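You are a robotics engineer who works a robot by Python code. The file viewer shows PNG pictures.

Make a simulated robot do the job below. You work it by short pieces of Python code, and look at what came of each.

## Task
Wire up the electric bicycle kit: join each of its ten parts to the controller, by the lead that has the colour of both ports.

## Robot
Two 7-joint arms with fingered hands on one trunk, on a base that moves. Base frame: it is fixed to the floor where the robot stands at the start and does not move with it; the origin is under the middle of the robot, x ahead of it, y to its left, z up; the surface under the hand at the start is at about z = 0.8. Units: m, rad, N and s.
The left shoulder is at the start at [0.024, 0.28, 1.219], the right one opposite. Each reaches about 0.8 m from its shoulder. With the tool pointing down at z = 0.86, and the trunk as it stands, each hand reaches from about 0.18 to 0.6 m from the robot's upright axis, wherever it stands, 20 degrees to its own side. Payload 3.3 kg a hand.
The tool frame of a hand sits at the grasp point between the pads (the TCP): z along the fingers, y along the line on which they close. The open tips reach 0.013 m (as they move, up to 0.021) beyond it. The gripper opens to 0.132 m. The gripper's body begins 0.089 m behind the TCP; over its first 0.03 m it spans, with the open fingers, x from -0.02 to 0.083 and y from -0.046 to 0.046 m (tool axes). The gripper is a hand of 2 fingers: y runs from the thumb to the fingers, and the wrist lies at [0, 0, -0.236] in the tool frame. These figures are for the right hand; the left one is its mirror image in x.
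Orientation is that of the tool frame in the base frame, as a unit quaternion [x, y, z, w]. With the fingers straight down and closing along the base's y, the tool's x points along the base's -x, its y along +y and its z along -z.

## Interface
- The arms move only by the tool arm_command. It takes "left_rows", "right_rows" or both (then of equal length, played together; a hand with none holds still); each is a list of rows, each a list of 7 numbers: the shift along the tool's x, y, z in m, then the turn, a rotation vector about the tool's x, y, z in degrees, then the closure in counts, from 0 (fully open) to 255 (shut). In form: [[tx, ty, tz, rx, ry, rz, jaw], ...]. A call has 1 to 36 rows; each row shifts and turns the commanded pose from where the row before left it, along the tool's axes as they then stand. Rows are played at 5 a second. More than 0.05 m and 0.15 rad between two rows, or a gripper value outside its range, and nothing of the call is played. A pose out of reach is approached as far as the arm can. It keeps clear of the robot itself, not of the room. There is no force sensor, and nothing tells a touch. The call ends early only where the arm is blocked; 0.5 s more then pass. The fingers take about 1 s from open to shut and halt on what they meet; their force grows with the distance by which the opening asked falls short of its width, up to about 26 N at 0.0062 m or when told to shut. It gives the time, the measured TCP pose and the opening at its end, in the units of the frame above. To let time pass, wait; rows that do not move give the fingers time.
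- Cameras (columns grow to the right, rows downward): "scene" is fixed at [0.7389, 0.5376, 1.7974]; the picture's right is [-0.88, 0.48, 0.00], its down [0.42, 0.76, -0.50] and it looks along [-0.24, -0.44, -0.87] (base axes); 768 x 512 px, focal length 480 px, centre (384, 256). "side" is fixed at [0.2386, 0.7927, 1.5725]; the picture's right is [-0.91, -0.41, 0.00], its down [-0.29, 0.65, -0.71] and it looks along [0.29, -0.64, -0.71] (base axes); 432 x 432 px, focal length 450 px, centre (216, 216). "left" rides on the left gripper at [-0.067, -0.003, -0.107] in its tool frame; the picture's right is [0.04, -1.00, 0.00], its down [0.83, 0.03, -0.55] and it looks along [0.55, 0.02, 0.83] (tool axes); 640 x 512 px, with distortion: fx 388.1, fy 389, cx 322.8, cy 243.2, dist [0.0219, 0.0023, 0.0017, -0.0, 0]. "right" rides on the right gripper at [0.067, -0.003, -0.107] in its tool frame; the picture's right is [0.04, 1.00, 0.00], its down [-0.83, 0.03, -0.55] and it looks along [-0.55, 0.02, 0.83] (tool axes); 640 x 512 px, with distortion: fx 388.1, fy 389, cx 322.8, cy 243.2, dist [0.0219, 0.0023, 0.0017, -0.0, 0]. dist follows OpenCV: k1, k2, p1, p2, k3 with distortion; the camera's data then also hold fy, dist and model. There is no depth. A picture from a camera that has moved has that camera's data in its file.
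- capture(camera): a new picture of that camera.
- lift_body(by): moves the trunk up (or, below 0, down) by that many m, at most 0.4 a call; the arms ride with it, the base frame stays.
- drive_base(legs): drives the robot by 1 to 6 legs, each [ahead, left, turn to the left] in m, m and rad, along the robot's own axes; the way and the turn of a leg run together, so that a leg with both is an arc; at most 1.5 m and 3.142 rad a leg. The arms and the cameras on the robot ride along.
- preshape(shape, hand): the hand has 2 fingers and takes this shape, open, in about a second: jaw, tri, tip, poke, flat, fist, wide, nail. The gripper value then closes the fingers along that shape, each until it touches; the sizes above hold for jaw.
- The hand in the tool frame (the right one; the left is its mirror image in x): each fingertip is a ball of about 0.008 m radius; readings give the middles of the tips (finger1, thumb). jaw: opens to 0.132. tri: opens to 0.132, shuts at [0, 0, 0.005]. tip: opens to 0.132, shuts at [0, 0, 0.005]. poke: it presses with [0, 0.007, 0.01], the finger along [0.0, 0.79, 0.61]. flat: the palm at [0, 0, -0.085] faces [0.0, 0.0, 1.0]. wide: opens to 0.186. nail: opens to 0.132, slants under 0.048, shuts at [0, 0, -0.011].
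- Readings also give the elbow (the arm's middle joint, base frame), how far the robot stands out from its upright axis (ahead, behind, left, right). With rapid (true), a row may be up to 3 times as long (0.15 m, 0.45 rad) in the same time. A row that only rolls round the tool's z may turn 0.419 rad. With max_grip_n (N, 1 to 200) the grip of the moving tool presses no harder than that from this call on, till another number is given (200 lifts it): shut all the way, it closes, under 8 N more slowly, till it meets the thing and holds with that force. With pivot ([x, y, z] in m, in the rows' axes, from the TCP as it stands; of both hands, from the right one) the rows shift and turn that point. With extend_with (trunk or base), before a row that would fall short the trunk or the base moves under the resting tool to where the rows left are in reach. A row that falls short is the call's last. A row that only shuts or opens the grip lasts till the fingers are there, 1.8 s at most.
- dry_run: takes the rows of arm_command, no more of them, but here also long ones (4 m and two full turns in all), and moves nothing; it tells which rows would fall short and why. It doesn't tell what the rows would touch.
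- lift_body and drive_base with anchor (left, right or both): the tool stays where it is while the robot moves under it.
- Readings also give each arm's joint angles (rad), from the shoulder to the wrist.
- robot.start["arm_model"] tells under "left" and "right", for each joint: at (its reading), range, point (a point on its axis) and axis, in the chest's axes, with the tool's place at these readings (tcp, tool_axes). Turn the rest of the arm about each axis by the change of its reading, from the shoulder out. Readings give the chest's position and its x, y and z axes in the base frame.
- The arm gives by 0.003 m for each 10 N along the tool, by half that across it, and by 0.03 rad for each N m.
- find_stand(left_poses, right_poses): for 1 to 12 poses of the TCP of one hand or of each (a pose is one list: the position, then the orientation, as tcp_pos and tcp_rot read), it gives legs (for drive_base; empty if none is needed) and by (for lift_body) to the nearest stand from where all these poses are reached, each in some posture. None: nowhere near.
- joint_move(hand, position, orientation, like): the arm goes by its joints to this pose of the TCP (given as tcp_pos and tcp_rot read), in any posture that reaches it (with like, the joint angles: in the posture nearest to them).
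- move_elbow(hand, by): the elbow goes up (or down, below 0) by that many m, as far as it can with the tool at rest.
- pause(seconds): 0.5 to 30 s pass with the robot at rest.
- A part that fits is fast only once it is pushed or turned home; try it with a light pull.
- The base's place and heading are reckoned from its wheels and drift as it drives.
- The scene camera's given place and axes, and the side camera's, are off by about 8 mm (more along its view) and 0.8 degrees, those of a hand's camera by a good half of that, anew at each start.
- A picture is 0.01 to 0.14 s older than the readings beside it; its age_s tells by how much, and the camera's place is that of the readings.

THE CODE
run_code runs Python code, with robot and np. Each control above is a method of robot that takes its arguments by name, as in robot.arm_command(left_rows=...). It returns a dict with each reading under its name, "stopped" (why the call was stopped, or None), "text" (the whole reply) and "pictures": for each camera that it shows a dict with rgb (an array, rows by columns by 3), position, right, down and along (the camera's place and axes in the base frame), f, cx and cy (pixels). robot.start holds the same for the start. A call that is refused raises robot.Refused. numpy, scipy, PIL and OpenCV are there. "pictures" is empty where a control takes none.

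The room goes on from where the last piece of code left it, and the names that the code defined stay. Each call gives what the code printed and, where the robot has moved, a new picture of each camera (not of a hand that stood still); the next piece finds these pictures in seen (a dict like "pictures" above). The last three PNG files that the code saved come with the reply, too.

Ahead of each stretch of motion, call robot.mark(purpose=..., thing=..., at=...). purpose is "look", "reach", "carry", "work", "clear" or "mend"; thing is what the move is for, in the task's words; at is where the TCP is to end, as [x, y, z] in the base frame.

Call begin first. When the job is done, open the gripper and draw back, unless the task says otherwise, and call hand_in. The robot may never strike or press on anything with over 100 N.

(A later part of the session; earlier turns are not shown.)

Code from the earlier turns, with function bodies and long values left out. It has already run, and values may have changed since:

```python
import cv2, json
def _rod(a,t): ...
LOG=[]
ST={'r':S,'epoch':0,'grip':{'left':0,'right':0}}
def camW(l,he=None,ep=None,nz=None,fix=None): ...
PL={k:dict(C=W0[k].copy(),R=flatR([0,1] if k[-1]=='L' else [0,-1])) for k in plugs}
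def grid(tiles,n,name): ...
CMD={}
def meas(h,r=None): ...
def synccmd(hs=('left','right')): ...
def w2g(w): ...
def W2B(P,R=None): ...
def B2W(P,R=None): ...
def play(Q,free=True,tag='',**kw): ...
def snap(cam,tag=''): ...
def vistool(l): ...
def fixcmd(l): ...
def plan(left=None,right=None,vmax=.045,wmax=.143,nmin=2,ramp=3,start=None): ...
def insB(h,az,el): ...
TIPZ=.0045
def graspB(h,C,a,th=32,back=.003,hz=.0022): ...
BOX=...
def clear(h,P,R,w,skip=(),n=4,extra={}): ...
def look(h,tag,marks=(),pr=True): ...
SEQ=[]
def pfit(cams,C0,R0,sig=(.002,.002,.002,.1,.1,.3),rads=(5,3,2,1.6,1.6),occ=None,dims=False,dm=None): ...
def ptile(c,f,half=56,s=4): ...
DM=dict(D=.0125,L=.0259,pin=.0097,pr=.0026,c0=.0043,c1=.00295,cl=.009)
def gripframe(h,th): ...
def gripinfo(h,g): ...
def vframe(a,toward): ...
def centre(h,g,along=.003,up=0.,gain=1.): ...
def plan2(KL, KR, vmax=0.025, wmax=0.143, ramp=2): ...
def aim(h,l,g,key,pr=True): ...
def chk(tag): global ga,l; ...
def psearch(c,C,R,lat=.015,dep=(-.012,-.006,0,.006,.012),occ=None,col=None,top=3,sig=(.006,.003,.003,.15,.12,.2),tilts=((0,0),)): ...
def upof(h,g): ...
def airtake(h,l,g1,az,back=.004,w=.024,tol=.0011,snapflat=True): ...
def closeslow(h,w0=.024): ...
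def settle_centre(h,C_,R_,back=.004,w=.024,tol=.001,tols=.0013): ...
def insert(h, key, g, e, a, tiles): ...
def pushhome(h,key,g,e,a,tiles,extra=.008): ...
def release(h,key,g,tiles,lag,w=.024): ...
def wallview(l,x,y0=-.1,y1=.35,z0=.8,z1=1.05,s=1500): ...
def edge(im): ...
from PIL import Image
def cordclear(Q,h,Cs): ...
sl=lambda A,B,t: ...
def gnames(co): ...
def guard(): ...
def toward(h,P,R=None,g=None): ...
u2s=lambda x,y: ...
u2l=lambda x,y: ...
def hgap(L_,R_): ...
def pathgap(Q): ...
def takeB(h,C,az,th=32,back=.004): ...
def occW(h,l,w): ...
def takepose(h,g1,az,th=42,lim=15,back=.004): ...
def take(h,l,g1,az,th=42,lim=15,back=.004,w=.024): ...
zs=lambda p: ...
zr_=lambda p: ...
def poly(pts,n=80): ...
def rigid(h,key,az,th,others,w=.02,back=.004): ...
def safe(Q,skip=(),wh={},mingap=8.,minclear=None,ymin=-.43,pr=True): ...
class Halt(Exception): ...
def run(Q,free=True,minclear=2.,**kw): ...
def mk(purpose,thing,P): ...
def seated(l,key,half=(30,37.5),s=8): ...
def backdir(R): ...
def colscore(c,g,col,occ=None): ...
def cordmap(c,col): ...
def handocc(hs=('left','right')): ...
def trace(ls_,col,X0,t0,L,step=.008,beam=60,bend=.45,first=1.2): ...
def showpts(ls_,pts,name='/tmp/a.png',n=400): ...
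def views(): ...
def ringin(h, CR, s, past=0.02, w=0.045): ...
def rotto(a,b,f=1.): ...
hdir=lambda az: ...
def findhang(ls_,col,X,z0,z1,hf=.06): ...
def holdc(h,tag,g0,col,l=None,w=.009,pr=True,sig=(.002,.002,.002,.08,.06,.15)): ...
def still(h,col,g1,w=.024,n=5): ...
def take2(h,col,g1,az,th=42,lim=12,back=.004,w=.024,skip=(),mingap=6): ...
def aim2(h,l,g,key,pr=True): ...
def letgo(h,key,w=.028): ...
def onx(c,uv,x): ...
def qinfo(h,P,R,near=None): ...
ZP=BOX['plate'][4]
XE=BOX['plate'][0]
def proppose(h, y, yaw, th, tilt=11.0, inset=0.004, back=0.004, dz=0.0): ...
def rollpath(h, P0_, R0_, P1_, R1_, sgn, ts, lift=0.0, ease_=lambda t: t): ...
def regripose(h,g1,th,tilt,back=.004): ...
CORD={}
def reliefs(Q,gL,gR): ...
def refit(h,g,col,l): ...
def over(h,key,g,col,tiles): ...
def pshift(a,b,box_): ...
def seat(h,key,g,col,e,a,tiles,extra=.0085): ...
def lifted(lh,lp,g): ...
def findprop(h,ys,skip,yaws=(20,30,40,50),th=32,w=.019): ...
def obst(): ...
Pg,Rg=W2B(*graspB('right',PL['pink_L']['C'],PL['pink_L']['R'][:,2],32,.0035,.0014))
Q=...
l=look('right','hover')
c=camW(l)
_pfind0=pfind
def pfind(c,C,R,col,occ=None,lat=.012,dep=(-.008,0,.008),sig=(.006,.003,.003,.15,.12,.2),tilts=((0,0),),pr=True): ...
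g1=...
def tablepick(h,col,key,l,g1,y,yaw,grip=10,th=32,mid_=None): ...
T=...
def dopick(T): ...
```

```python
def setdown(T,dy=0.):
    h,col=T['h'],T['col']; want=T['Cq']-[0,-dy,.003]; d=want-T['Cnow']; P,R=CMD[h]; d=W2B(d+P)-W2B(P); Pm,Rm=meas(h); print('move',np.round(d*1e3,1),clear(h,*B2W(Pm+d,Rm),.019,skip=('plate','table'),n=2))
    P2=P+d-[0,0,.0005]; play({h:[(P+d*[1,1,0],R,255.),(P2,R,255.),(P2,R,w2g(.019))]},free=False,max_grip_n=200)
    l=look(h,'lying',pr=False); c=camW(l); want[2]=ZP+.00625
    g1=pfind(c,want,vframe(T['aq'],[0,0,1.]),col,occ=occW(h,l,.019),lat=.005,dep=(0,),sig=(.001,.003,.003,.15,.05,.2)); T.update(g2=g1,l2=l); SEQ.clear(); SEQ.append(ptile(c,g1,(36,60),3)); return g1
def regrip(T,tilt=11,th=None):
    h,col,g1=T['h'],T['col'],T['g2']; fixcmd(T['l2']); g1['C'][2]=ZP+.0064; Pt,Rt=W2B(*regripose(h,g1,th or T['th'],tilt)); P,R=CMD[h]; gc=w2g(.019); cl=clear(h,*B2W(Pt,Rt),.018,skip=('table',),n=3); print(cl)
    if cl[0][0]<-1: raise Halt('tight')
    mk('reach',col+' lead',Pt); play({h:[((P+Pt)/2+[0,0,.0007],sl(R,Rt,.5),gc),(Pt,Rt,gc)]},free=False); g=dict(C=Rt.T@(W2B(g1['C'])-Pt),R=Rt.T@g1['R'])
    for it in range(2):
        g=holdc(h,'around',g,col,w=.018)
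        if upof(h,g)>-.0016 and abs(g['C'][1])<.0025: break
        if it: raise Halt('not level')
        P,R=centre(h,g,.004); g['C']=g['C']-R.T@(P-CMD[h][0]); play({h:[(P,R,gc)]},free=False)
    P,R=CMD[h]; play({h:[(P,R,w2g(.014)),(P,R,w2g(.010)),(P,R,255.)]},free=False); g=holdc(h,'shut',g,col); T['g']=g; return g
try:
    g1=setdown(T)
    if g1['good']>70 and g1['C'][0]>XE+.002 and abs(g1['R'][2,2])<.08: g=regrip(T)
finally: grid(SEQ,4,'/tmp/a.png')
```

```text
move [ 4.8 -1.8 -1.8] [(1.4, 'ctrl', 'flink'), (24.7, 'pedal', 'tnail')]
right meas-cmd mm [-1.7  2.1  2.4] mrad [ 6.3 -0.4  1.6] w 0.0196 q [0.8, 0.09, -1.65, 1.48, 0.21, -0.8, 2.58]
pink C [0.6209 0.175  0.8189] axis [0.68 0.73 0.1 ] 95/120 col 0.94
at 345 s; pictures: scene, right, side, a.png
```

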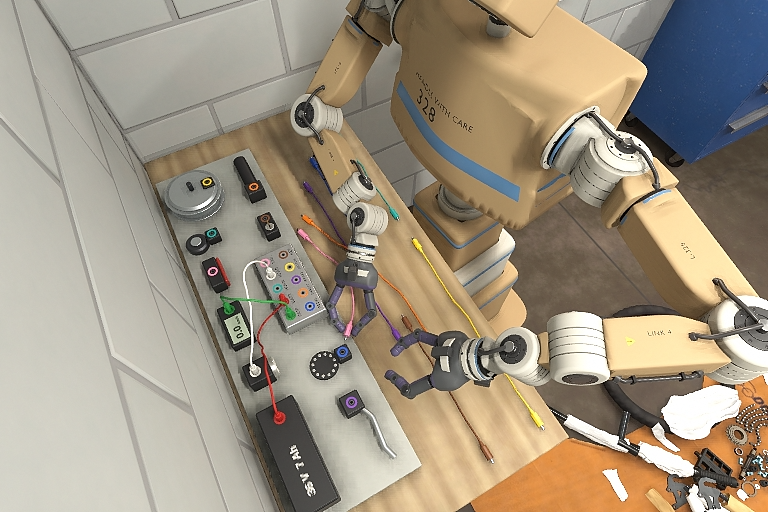

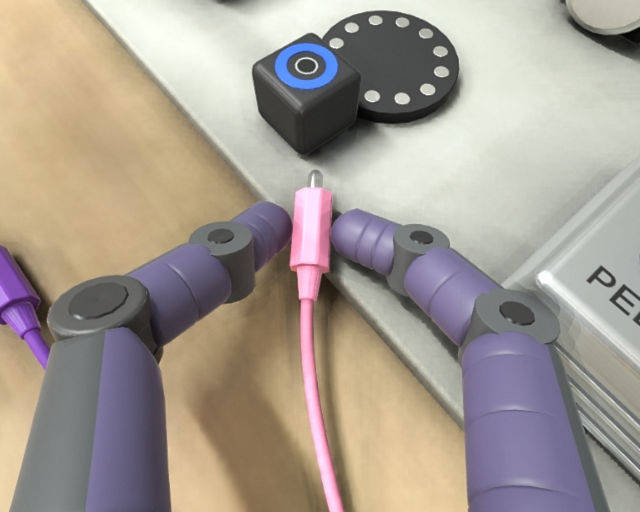

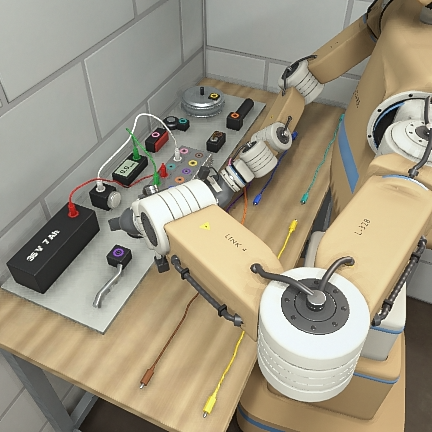

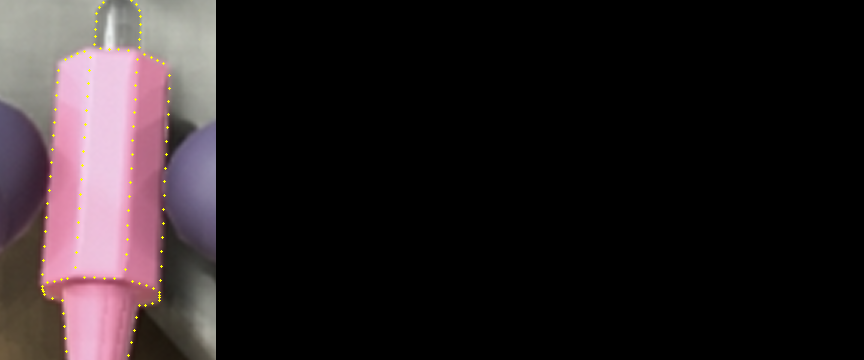

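```python
l=look('right','lying'); c=camW(l); g2=pfind(c,g1['C'],g1['R'],'pink',occ=occW('right',l,.019),lat=.004,dep=(0,),sig=(.003,.003,.003,.15,.15,.2)); P,R=vistool(l)
l2=look('left','see'); ls=snap('scene'); g3=pfit([c,camW(l2),camW(ls)],g2['C'],g2['R'],(.003,.003,.003,.15,.15,.2),rads=(3,2,1.6)); print(np.round(g3['C'],4),np.round(g3['R'][:,2],2),g3['good'],g3['n'])
for k in(g2,g3): print(gripinfo('right',dict(C=R.T@(k['C']-P),R=R.T@k['R'],good=0,n=0)))
print(np.round(P+R@[0,0,TIPZ],4),ST['r']['right_fingertips']); grid([ptile(c,g3,50,5),ptile(camW(l2),g3,31.25,8),ptile(camW(ls),g3,25,10)],3,'/tmp/a.png')
```

```text
right marks ['p_blue'] [] err 0.0 nz [-0.4  0.3 -0.   0.1  0.1  0.2]
pink C [0.6207 0.1748 0.8194] axis [0.68 0.73 0.1 ] 99/117 col 0.92
left marks ['c_yellow', 'c_purple', 'c_orange', 'c_blue', 'c_pink', 'c_green', 'p_blue'] [] err 0.34 nz [ 0.5  0.6  2.  -0.9 -2.  -2.5]
[0.6211 0.1752 0.8184] [0.68 0.72 0.12] 276 387
up -1.2 side -4.3 along -0.3 theta 37.2 yaw 1.1 roll -1.5 (0/0)
up -2.3 side -4.3 along 0.2 theta 38.3 yaw 1.2 roll -2.4 (0/0)
[0.624  0.1719 0.8206] [[0.0004, 0.0102, 0.0025], [-0.0003, -0.0192, 0.0046]]
at 345 s; pictures: a.png
```

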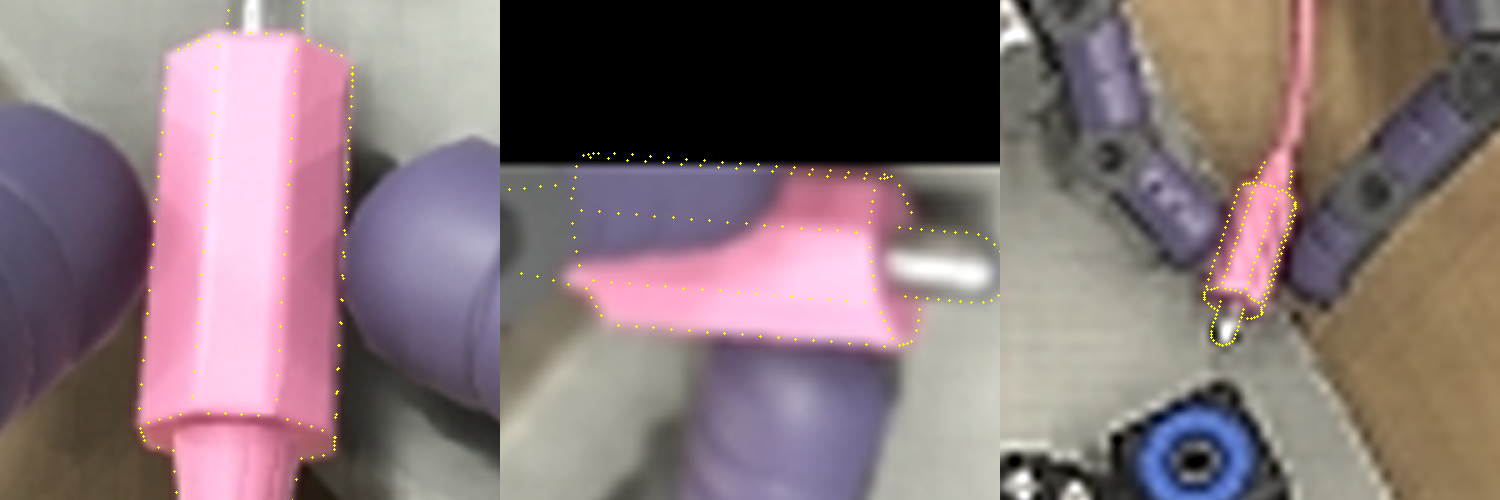

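```python
fixcmd(l); P,R=CMD['right']; a3=g3['R'][:,2]; R2=_rod(a3,np.radians(7))@R
if (R2[:,1]*np.sign(R2[0,1]))[2]<(R[:,1]*np.sign(R[0,1]))[2]: R2=_rod(a3,-np.radians(7))@R
C3=W2B(g3['C'])-[0,0,.0004]; P2=C3-a3*.0025-R2@[0,-.001,TIPZ]; gc=w2g(.016); print(np.round((P2-P)*1e3,1),clear('right',*B2W(P2,R2),.016,n=3))
mk('reach','pink lead',P2); r=play({'right':[(P+(P2-P)*[.7,.7,.2],sl(R,R2,.5),gc),(P2,R2,gc)]},free=False); print(r['right_fingertips']); SEQ.clear()
g=holdc('right','around',dict(C=R2.T@(C3-P2),R=R2.T@g3['R']),'pink',w=.016); grid(SEQ,3,'/tmp/a.png')
```

```text
right vis-cmd mm [-1.7  2.7  3.5] mrad [ 5.5 -2.9  0.7]
[-4.1  1.  -2.8] [(1.5, 'plate', 'fball'), (7.4, 'table', 'tnail'), (9.9, 'ctrl', 'flink')]
right meas-cmd mm [ 2.1 -0.6  1.4] mrad [ 4.7 -2.1 -4.9] w 0.0145 q [0.83, 0.03, -1.75, 1.46, 0.34, -0.91, 2.48]
[[0.0004, 0.0102, 0.0025], [-0.0009, -0.0147, 0.004]]
around    up -0.7 side -2.0 along 0.3 theta 36.5 yaw -0.9 roll 0.9 (75/112) col 0.55 w 0.0145
at 346 s; pictures: scene, right, side, a.png
```

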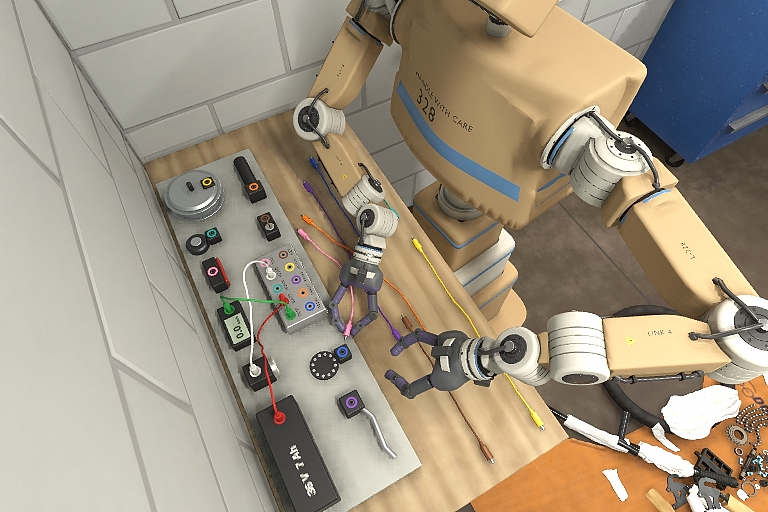

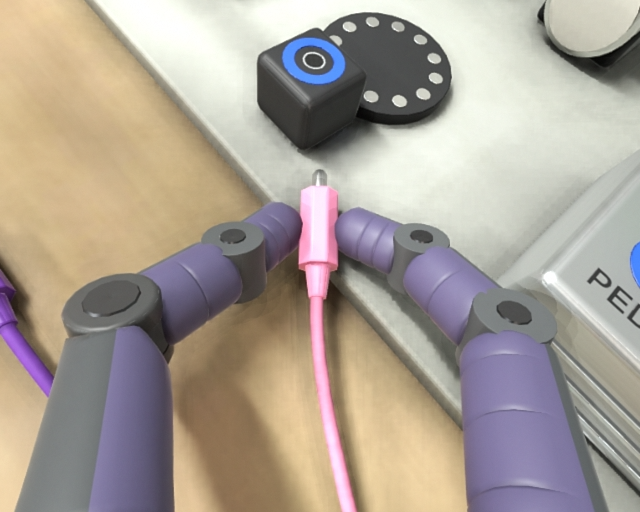

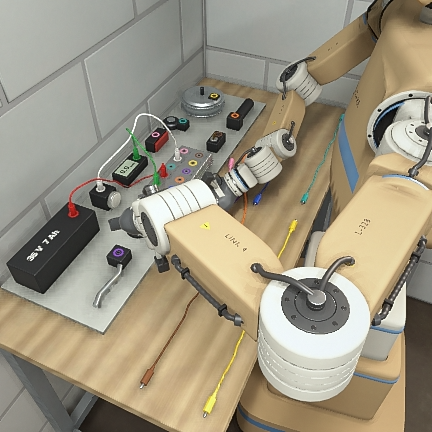

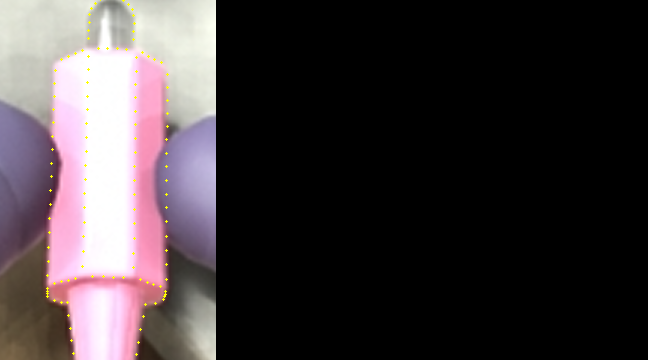

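```python
P,R=CMD['right']; r=play({'right':[(P,R,255.)]},free=False); g=holdc('right','shut',g,'pink'); mk('carry','pink lead',[.6,.08,1.17])
r=play({'right':[(P+[-.002,-.001,.006],R,255.),(P+[-.008,-.004,.022],R,255.)]},free=False); print(r['right_fingertips']); l=look('right','lifted',pr=False); g=holdc('right','lifted',g,'pink',l=l)
P,R=vistool(l); l2=look('left','see',pr=False); g3=pfit([camW(l),camW(l2)],P+R@g['C'],R@g['R'],(.003,.003,.003,.15,.15,.2),rads=(4,3,2,1.6)); print(gripinfo('right',dict(C=R.T@(g3['C']-P),R=R.T@g3['R'],good=g3['good'],n=g3['n'])))
SEQ.append(cv2.resize(ptile(camW(l2),g3,(18,30),12),(216,360))); grid(SEQ,4,'/tmp/a.png')
```

```text
right meas-cmd mm [ 3.2 -2.4  0.6] mrad [ 1.3 -2.7 -7.6] w 0.0148 q [0.83, 0.03, -1.75, 1.46, 0.34, -0.91, 2.48]
shut      up -0.2 side -1.4 along -0.5 theta 38.8 yaw -1.4 roll 2.1 (95/122) col 0.84 w 0.0148
right meas-cmd mm [ 0.7 -3.1 -6.3] mrad [-7.4  5.4 -3.8] w 0.0145 q [0.85, 0.06, -1.76, 1.56, 0.33, -0.99, 2.48]
[[0.0, 0.0093, 0.0027], [-0.0003, -0.014, 0.0031]]
lifted    up -0.4 side -2.1 along -0.2 theta 39.1 yaw -1.0 roll 1.7 (77/112) col 0.51 w 0.0145
up -2.0 side -2.0 along 0.3 theta 40.4 yaw -1.0 roll -0.2 (142/253)
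at 349 s; pictures: scene, right, side, a.png
```

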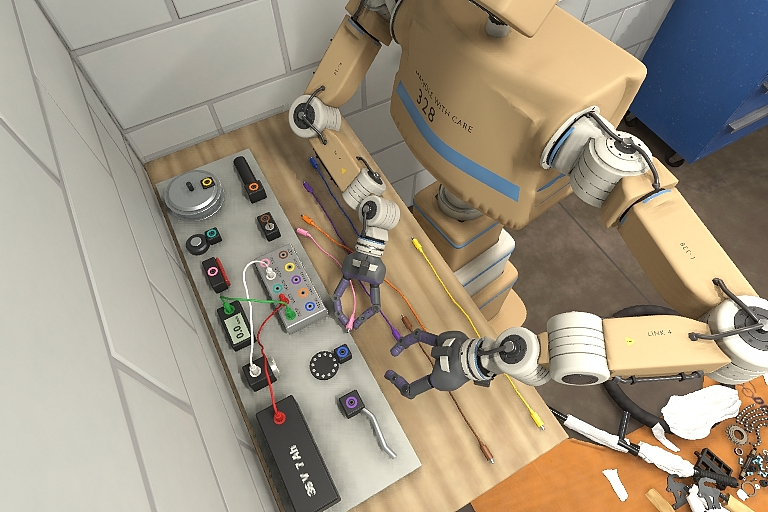

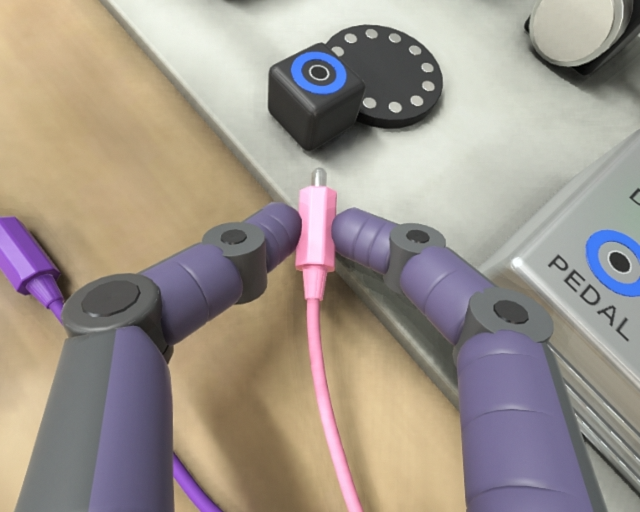

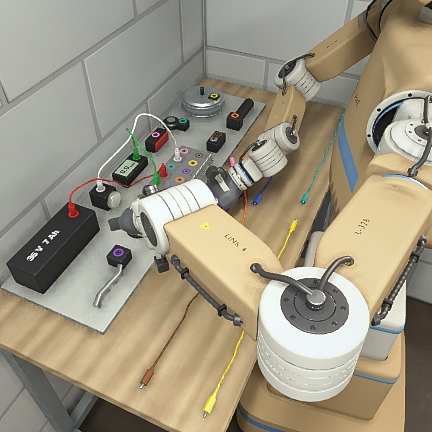

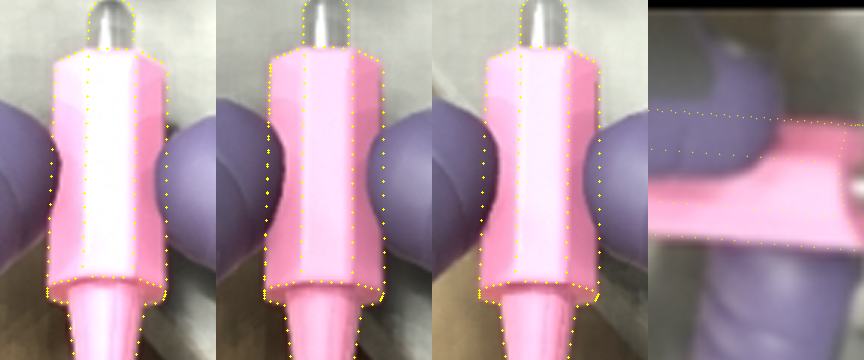

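```python
import inspect
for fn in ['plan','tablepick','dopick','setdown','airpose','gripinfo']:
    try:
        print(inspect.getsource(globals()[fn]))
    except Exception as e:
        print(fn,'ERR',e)
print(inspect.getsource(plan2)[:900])
print({k:np.round(v,3).tolist() for k,v in CORD.items()})
print(BOX); print(DM, TIPZ)
V=views()
Image.fromarray(V[0]['c']['rgb']).resize((1536,1024),Image.BICUBIC).save('/tmp/a.png')
Image.fromarray(V[1]['c']['rgb']).resize((864,864),Image.BICUBIC).save('/tmp/b.png')
grid([V[2]['c']['rgb'],V[3]['c']['rgb']],2,'/tmp/c.png')
```

```text
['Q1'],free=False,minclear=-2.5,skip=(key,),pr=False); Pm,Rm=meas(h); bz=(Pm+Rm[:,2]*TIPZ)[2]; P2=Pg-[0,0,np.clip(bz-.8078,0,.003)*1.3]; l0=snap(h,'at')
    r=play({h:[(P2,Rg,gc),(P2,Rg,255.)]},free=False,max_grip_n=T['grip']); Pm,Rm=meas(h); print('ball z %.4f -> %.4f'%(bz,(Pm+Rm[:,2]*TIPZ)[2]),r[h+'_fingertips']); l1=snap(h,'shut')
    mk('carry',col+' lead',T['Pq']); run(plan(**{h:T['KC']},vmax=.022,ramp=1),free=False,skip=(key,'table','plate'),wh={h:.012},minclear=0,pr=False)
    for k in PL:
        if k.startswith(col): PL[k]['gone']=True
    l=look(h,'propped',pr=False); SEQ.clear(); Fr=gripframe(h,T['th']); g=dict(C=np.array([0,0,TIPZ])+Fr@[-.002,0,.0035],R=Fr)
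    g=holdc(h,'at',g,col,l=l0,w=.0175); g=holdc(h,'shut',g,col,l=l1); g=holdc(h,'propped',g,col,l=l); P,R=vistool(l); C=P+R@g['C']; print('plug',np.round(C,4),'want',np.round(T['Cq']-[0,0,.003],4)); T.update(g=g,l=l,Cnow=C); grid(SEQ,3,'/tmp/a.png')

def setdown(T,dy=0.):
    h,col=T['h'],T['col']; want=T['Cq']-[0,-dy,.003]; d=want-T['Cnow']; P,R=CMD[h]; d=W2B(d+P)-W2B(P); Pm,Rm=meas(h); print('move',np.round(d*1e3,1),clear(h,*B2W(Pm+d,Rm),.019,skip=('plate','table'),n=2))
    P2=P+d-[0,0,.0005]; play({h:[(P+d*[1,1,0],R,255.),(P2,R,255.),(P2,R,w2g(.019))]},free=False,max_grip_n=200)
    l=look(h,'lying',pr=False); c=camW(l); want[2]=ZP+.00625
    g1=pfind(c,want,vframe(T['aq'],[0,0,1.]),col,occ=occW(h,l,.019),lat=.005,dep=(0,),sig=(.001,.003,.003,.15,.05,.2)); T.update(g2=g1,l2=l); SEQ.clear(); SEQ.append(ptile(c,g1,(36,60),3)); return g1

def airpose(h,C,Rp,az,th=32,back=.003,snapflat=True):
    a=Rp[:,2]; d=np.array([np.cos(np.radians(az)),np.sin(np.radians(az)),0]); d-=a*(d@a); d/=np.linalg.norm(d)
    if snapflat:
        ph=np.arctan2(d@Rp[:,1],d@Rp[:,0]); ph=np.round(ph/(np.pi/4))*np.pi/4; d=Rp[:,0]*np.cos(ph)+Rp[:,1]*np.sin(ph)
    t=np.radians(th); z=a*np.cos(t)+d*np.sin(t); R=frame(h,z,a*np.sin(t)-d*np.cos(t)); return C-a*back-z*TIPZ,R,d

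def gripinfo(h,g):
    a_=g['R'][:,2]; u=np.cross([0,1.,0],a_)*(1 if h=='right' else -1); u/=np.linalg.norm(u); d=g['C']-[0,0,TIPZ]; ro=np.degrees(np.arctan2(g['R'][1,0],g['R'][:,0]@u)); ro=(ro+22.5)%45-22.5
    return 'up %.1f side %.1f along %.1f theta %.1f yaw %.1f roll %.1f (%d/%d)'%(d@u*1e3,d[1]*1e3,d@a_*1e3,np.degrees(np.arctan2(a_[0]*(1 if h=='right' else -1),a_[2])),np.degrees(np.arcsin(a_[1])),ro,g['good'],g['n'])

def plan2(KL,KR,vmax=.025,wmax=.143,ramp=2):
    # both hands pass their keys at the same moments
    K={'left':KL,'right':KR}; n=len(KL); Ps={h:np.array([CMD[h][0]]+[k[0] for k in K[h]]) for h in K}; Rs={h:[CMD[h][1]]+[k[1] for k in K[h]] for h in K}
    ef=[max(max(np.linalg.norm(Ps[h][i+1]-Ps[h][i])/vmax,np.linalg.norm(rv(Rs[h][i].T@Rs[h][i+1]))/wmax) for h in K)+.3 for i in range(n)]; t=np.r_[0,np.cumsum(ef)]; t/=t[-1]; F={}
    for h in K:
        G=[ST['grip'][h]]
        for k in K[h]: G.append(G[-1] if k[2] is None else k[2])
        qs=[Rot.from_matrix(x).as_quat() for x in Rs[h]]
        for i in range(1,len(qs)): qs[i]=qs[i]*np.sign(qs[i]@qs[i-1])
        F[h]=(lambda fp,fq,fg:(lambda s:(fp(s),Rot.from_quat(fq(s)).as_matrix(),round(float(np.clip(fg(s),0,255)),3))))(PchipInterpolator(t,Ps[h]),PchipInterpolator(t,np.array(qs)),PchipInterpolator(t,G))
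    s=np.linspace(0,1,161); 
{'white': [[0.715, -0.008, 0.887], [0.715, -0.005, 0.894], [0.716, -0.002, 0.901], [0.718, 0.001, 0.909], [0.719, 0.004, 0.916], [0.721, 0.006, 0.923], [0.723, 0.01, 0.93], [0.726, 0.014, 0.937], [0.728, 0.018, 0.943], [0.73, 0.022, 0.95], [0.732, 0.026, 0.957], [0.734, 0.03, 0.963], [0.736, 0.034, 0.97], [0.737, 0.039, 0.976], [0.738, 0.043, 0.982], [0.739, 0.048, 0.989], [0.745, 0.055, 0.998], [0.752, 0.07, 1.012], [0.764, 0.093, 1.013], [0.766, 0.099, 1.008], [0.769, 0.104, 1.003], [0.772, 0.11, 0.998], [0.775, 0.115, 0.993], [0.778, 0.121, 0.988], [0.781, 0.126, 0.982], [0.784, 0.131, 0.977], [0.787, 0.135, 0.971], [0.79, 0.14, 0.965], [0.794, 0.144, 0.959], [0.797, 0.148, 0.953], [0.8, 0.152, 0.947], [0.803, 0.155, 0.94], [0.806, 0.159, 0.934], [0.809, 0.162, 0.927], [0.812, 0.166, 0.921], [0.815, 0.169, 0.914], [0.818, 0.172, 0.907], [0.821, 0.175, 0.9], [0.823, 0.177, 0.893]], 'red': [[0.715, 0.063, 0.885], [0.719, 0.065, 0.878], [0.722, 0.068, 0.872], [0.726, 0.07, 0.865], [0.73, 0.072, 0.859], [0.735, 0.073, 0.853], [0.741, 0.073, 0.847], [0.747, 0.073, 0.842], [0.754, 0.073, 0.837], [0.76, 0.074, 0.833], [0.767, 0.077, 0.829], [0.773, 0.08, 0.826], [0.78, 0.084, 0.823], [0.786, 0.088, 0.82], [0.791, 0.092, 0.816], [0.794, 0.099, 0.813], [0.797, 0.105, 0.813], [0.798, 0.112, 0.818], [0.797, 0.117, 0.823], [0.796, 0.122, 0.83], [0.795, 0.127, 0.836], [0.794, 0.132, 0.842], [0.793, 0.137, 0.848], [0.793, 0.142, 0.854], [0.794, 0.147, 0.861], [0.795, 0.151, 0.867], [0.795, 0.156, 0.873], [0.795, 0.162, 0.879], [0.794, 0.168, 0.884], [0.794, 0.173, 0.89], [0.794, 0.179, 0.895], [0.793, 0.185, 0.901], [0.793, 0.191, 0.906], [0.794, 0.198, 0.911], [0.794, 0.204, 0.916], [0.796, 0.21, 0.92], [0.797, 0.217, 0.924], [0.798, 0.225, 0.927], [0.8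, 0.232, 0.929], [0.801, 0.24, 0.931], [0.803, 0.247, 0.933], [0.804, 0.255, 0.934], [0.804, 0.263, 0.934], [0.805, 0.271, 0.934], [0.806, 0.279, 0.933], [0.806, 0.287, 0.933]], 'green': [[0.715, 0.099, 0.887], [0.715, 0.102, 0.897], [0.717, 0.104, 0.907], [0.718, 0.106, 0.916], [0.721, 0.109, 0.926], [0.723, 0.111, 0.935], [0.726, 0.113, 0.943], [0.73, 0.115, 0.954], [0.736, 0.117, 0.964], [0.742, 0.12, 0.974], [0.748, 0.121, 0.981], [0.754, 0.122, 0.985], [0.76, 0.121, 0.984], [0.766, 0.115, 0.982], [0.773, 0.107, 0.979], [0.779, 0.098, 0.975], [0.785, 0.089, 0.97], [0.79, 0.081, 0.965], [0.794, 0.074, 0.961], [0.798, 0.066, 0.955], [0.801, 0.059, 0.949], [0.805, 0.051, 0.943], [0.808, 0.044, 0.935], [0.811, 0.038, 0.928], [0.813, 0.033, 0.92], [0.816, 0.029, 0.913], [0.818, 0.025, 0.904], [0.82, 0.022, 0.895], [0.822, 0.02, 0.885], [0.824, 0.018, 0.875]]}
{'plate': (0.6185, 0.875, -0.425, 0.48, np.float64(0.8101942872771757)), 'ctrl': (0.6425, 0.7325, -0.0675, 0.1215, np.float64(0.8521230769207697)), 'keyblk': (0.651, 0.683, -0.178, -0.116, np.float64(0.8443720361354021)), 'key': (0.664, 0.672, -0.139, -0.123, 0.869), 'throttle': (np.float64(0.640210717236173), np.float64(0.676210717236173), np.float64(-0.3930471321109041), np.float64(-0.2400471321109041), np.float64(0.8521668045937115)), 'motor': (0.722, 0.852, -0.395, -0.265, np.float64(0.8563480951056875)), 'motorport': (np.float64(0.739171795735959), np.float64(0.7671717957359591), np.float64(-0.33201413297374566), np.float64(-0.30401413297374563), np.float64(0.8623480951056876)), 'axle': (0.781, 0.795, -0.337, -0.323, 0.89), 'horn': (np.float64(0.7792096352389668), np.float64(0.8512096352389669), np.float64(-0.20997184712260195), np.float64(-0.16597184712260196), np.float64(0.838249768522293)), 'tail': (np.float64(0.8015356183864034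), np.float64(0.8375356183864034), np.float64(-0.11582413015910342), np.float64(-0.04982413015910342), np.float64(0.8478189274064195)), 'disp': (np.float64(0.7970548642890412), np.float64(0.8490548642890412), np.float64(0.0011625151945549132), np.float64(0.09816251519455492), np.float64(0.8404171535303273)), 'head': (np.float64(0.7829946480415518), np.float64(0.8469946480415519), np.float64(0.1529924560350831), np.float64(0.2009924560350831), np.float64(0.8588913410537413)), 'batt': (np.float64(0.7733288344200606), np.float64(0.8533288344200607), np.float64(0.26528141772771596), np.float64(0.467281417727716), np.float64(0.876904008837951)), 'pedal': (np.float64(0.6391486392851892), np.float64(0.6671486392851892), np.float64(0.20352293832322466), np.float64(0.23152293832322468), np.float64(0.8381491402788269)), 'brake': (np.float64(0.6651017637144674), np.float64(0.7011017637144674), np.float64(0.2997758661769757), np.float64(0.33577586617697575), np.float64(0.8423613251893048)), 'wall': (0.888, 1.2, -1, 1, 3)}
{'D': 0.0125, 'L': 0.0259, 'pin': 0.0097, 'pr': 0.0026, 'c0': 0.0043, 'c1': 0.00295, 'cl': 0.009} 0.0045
at 349 s; pictures: a.png, b.png, c.png
```

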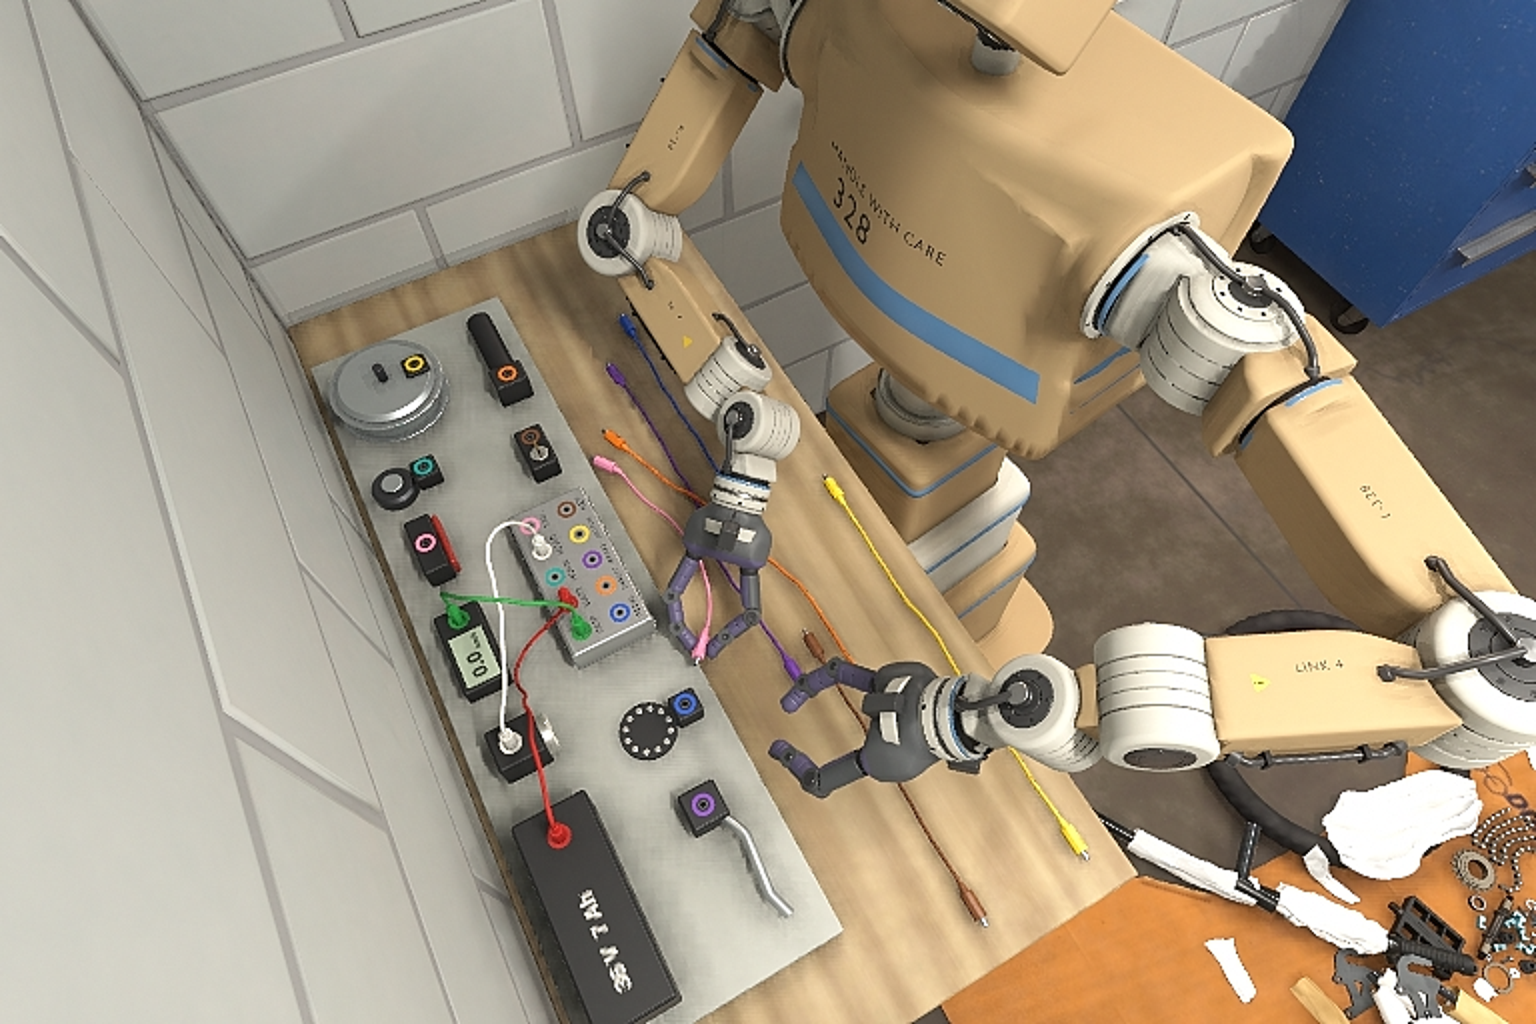

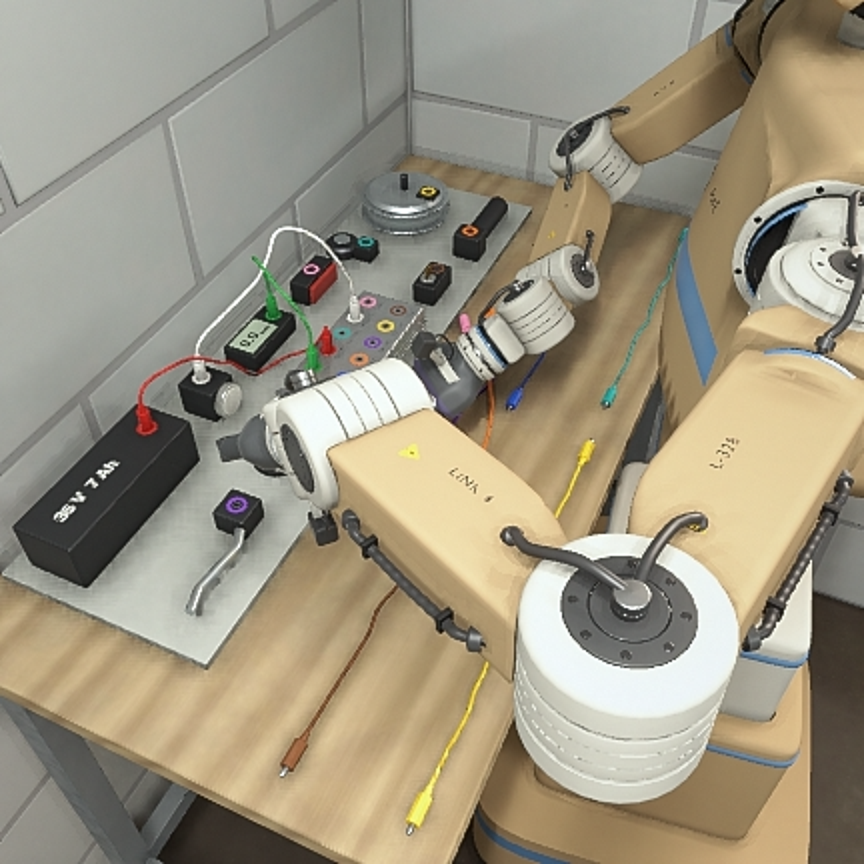

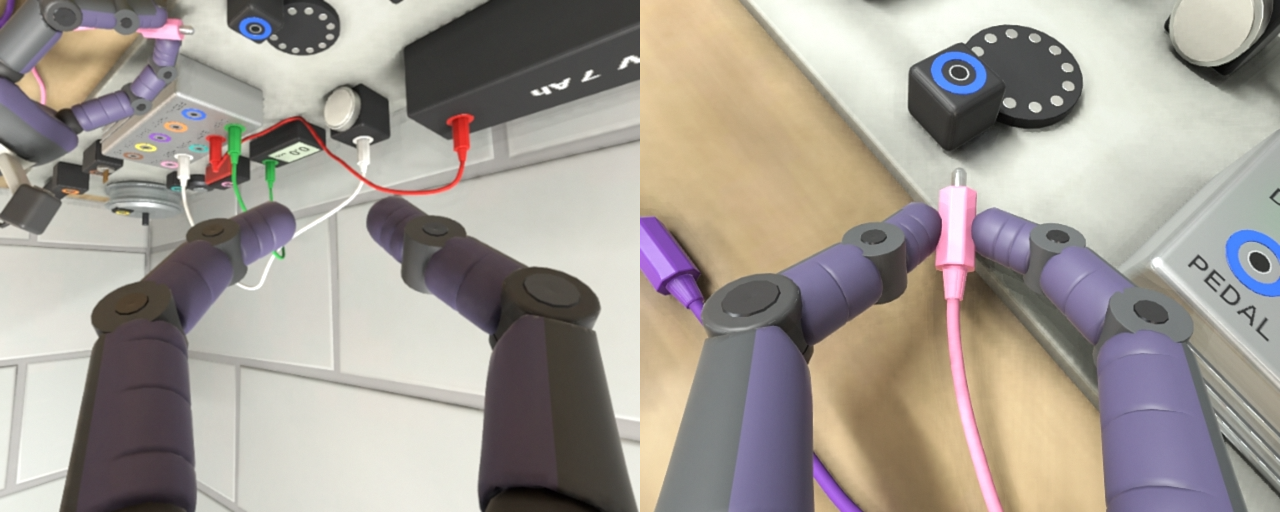

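```python
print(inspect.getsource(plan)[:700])
synccmd(('right',))
gR=holdc('right','held',g,'pink')
P0_,R0_=CMD['right']; print(np.round(P0_,3),np.round(R0_,2))
for sgn in (1,-1):
  for az,el in ((40,42),(40,30),(50,20),(30,30)):
    for fr in (.45,.55):
        R1=insB('right',az,el); Pt=np.array([.60,.08,1.18])
        ps,ph=rollpath('right',P0_,R0_,Pt,R1,sgn,[fr*.3,fr*.65,fr])
        K=[(P0_+[-.01,-.005,.05],R0_,None)]+[(P0_+(Pt-P0_)*t,r_,None) for t,(p,r_) in zip((.4,.7,1),ps)]
        Q=plan(right=K); Re=K[-1][1]; print(sgn,az,el,fr,'roll %.0f'%np.degrees(ph*fr),'cord exit',np.round(-Re@gR['R'][:,2],2),'tool z',np.round(Re[:,2],2))
        safe(Q)
```

```text
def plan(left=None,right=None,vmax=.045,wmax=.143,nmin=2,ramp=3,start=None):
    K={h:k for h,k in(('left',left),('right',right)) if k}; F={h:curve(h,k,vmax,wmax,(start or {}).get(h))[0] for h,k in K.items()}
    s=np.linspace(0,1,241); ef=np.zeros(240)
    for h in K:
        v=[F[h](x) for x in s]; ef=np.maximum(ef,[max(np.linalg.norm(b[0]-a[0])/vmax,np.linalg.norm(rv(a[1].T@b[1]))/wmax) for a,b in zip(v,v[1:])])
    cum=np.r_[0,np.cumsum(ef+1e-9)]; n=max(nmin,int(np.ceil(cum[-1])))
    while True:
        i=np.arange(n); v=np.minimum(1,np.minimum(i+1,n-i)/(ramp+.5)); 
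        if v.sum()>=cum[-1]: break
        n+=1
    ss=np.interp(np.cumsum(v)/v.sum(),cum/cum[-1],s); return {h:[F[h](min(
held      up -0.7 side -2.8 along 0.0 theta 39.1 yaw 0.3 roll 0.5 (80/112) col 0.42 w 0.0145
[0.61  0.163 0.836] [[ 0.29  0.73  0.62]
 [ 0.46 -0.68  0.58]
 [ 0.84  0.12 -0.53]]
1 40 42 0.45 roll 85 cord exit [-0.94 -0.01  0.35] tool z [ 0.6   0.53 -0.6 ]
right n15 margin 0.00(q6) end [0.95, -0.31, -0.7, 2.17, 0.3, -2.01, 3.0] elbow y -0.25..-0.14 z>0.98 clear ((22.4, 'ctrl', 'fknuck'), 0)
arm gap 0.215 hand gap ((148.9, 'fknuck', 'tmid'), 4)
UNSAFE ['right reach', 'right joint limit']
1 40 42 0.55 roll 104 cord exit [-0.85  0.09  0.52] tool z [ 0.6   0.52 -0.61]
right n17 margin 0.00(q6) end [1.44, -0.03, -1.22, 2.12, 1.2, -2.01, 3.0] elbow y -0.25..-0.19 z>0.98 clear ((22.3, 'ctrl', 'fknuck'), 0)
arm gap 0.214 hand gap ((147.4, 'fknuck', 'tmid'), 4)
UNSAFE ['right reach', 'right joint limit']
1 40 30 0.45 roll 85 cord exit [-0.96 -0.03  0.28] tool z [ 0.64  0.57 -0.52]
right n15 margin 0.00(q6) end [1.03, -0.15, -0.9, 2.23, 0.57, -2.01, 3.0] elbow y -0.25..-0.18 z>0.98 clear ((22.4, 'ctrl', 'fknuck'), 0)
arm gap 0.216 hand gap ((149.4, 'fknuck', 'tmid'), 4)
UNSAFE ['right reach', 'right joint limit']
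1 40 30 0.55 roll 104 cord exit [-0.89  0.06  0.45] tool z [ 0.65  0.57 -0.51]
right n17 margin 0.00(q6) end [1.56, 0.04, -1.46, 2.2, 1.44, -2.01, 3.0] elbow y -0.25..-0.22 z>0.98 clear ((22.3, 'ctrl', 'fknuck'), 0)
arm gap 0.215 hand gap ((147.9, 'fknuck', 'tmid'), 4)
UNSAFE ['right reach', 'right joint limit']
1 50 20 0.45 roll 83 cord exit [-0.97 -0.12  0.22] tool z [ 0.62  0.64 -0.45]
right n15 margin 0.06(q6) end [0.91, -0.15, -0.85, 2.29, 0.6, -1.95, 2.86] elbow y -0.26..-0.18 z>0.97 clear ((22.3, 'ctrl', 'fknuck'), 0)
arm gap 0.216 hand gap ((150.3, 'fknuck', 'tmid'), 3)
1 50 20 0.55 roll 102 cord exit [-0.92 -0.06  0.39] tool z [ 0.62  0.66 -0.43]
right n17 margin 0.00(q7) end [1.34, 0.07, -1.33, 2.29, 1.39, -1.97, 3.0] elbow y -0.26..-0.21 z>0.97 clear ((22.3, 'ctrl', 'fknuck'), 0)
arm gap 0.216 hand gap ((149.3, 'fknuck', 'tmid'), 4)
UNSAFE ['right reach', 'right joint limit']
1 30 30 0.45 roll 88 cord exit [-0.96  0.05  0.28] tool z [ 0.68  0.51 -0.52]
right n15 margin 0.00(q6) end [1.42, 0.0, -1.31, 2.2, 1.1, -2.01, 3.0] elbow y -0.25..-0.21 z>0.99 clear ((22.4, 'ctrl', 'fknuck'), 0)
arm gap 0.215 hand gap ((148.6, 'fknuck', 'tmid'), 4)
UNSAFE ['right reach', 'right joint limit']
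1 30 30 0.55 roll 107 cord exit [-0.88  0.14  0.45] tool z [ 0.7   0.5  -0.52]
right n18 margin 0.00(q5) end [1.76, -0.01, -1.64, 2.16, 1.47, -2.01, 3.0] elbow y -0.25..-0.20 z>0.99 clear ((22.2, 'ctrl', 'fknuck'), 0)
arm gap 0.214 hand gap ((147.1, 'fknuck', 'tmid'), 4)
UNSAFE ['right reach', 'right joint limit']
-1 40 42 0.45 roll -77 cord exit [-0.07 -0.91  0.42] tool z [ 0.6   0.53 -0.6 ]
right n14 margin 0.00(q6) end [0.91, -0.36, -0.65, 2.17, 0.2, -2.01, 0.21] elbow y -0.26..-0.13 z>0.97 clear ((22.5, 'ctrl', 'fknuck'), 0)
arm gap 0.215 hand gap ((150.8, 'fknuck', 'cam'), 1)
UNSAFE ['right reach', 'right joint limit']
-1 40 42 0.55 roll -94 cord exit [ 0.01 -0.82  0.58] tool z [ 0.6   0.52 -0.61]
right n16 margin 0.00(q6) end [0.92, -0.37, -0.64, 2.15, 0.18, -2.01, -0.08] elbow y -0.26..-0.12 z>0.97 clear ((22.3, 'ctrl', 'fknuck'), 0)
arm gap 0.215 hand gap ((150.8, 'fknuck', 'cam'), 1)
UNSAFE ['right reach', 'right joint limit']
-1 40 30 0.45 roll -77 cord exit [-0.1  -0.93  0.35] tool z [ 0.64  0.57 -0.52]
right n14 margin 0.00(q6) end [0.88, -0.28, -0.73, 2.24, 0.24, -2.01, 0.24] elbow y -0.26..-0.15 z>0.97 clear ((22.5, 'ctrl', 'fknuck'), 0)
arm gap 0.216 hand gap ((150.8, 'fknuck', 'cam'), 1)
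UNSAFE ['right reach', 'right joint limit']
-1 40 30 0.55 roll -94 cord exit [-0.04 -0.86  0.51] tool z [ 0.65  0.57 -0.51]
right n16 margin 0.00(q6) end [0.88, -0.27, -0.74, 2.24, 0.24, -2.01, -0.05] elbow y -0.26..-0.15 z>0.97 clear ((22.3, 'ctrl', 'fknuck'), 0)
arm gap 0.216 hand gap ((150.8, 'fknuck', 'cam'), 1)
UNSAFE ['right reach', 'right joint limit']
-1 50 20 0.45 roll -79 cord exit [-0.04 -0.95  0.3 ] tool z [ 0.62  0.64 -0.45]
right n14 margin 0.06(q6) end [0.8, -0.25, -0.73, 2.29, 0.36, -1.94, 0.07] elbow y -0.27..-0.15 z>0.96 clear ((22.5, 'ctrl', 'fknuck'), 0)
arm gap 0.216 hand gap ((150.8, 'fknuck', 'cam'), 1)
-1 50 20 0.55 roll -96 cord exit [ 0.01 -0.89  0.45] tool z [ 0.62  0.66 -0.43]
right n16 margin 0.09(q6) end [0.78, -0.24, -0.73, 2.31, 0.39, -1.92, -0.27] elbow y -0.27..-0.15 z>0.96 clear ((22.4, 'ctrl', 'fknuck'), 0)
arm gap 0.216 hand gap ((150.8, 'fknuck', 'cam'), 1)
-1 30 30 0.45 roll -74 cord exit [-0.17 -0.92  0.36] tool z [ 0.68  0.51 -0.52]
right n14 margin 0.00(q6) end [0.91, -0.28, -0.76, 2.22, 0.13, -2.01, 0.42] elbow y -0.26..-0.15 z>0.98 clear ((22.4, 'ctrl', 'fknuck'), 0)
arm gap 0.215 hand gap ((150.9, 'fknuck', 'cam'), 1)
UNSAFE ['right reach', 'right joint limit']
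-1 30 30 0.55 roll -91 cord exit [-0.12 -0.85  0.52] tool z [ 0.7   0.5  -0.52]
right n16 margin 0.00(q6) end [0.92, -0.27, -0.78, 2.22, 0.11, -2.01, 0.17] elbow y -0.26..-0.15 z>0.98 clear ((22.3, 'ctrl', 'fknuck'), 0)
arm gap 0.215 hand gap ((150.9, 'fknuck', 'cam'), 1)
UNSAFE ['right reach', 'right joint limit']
at 349 s; pictures: none, as the robot has not moved
```

```python
idx=[i for i,l in enumerate(LOG) if l['tag'] in('dangle','over','home','around','shut','v','propped')]
last=None
for i in idx[-110:]:
    l=LOG[i]; key=(l['r'].get('time'),)
    if key==last: continue
    last=key
    s=''
    for h in('left','right'):
        P,R=l['cmd'][h]; z=R[:,2]; cam=R[:,0]*(1 if h=='right' else -1)
        s+=' | %s P%s az%.0f el%.0f cam%s'%(h[0],np.round(P,3).tolist(),np.degrees(np.arctan2(z[1],z[0])),np.degrees(-np.arcsin(z[2])),np.round(cam,1).tolist())
    print(i,l['tag'],l['cam'],l['r'].get('time'),s)
```

```text
68 shut left None  | l P[0.461, -0.176, 0.808] az-91 el28 cam[-0.0, -0.5, 0.9] | r P[0.661, -0.071, 1.001] az50 el57 cam[-0.5, -0.6, -0.5]
at 349 s; pictures: none, as the robot has not moved
```

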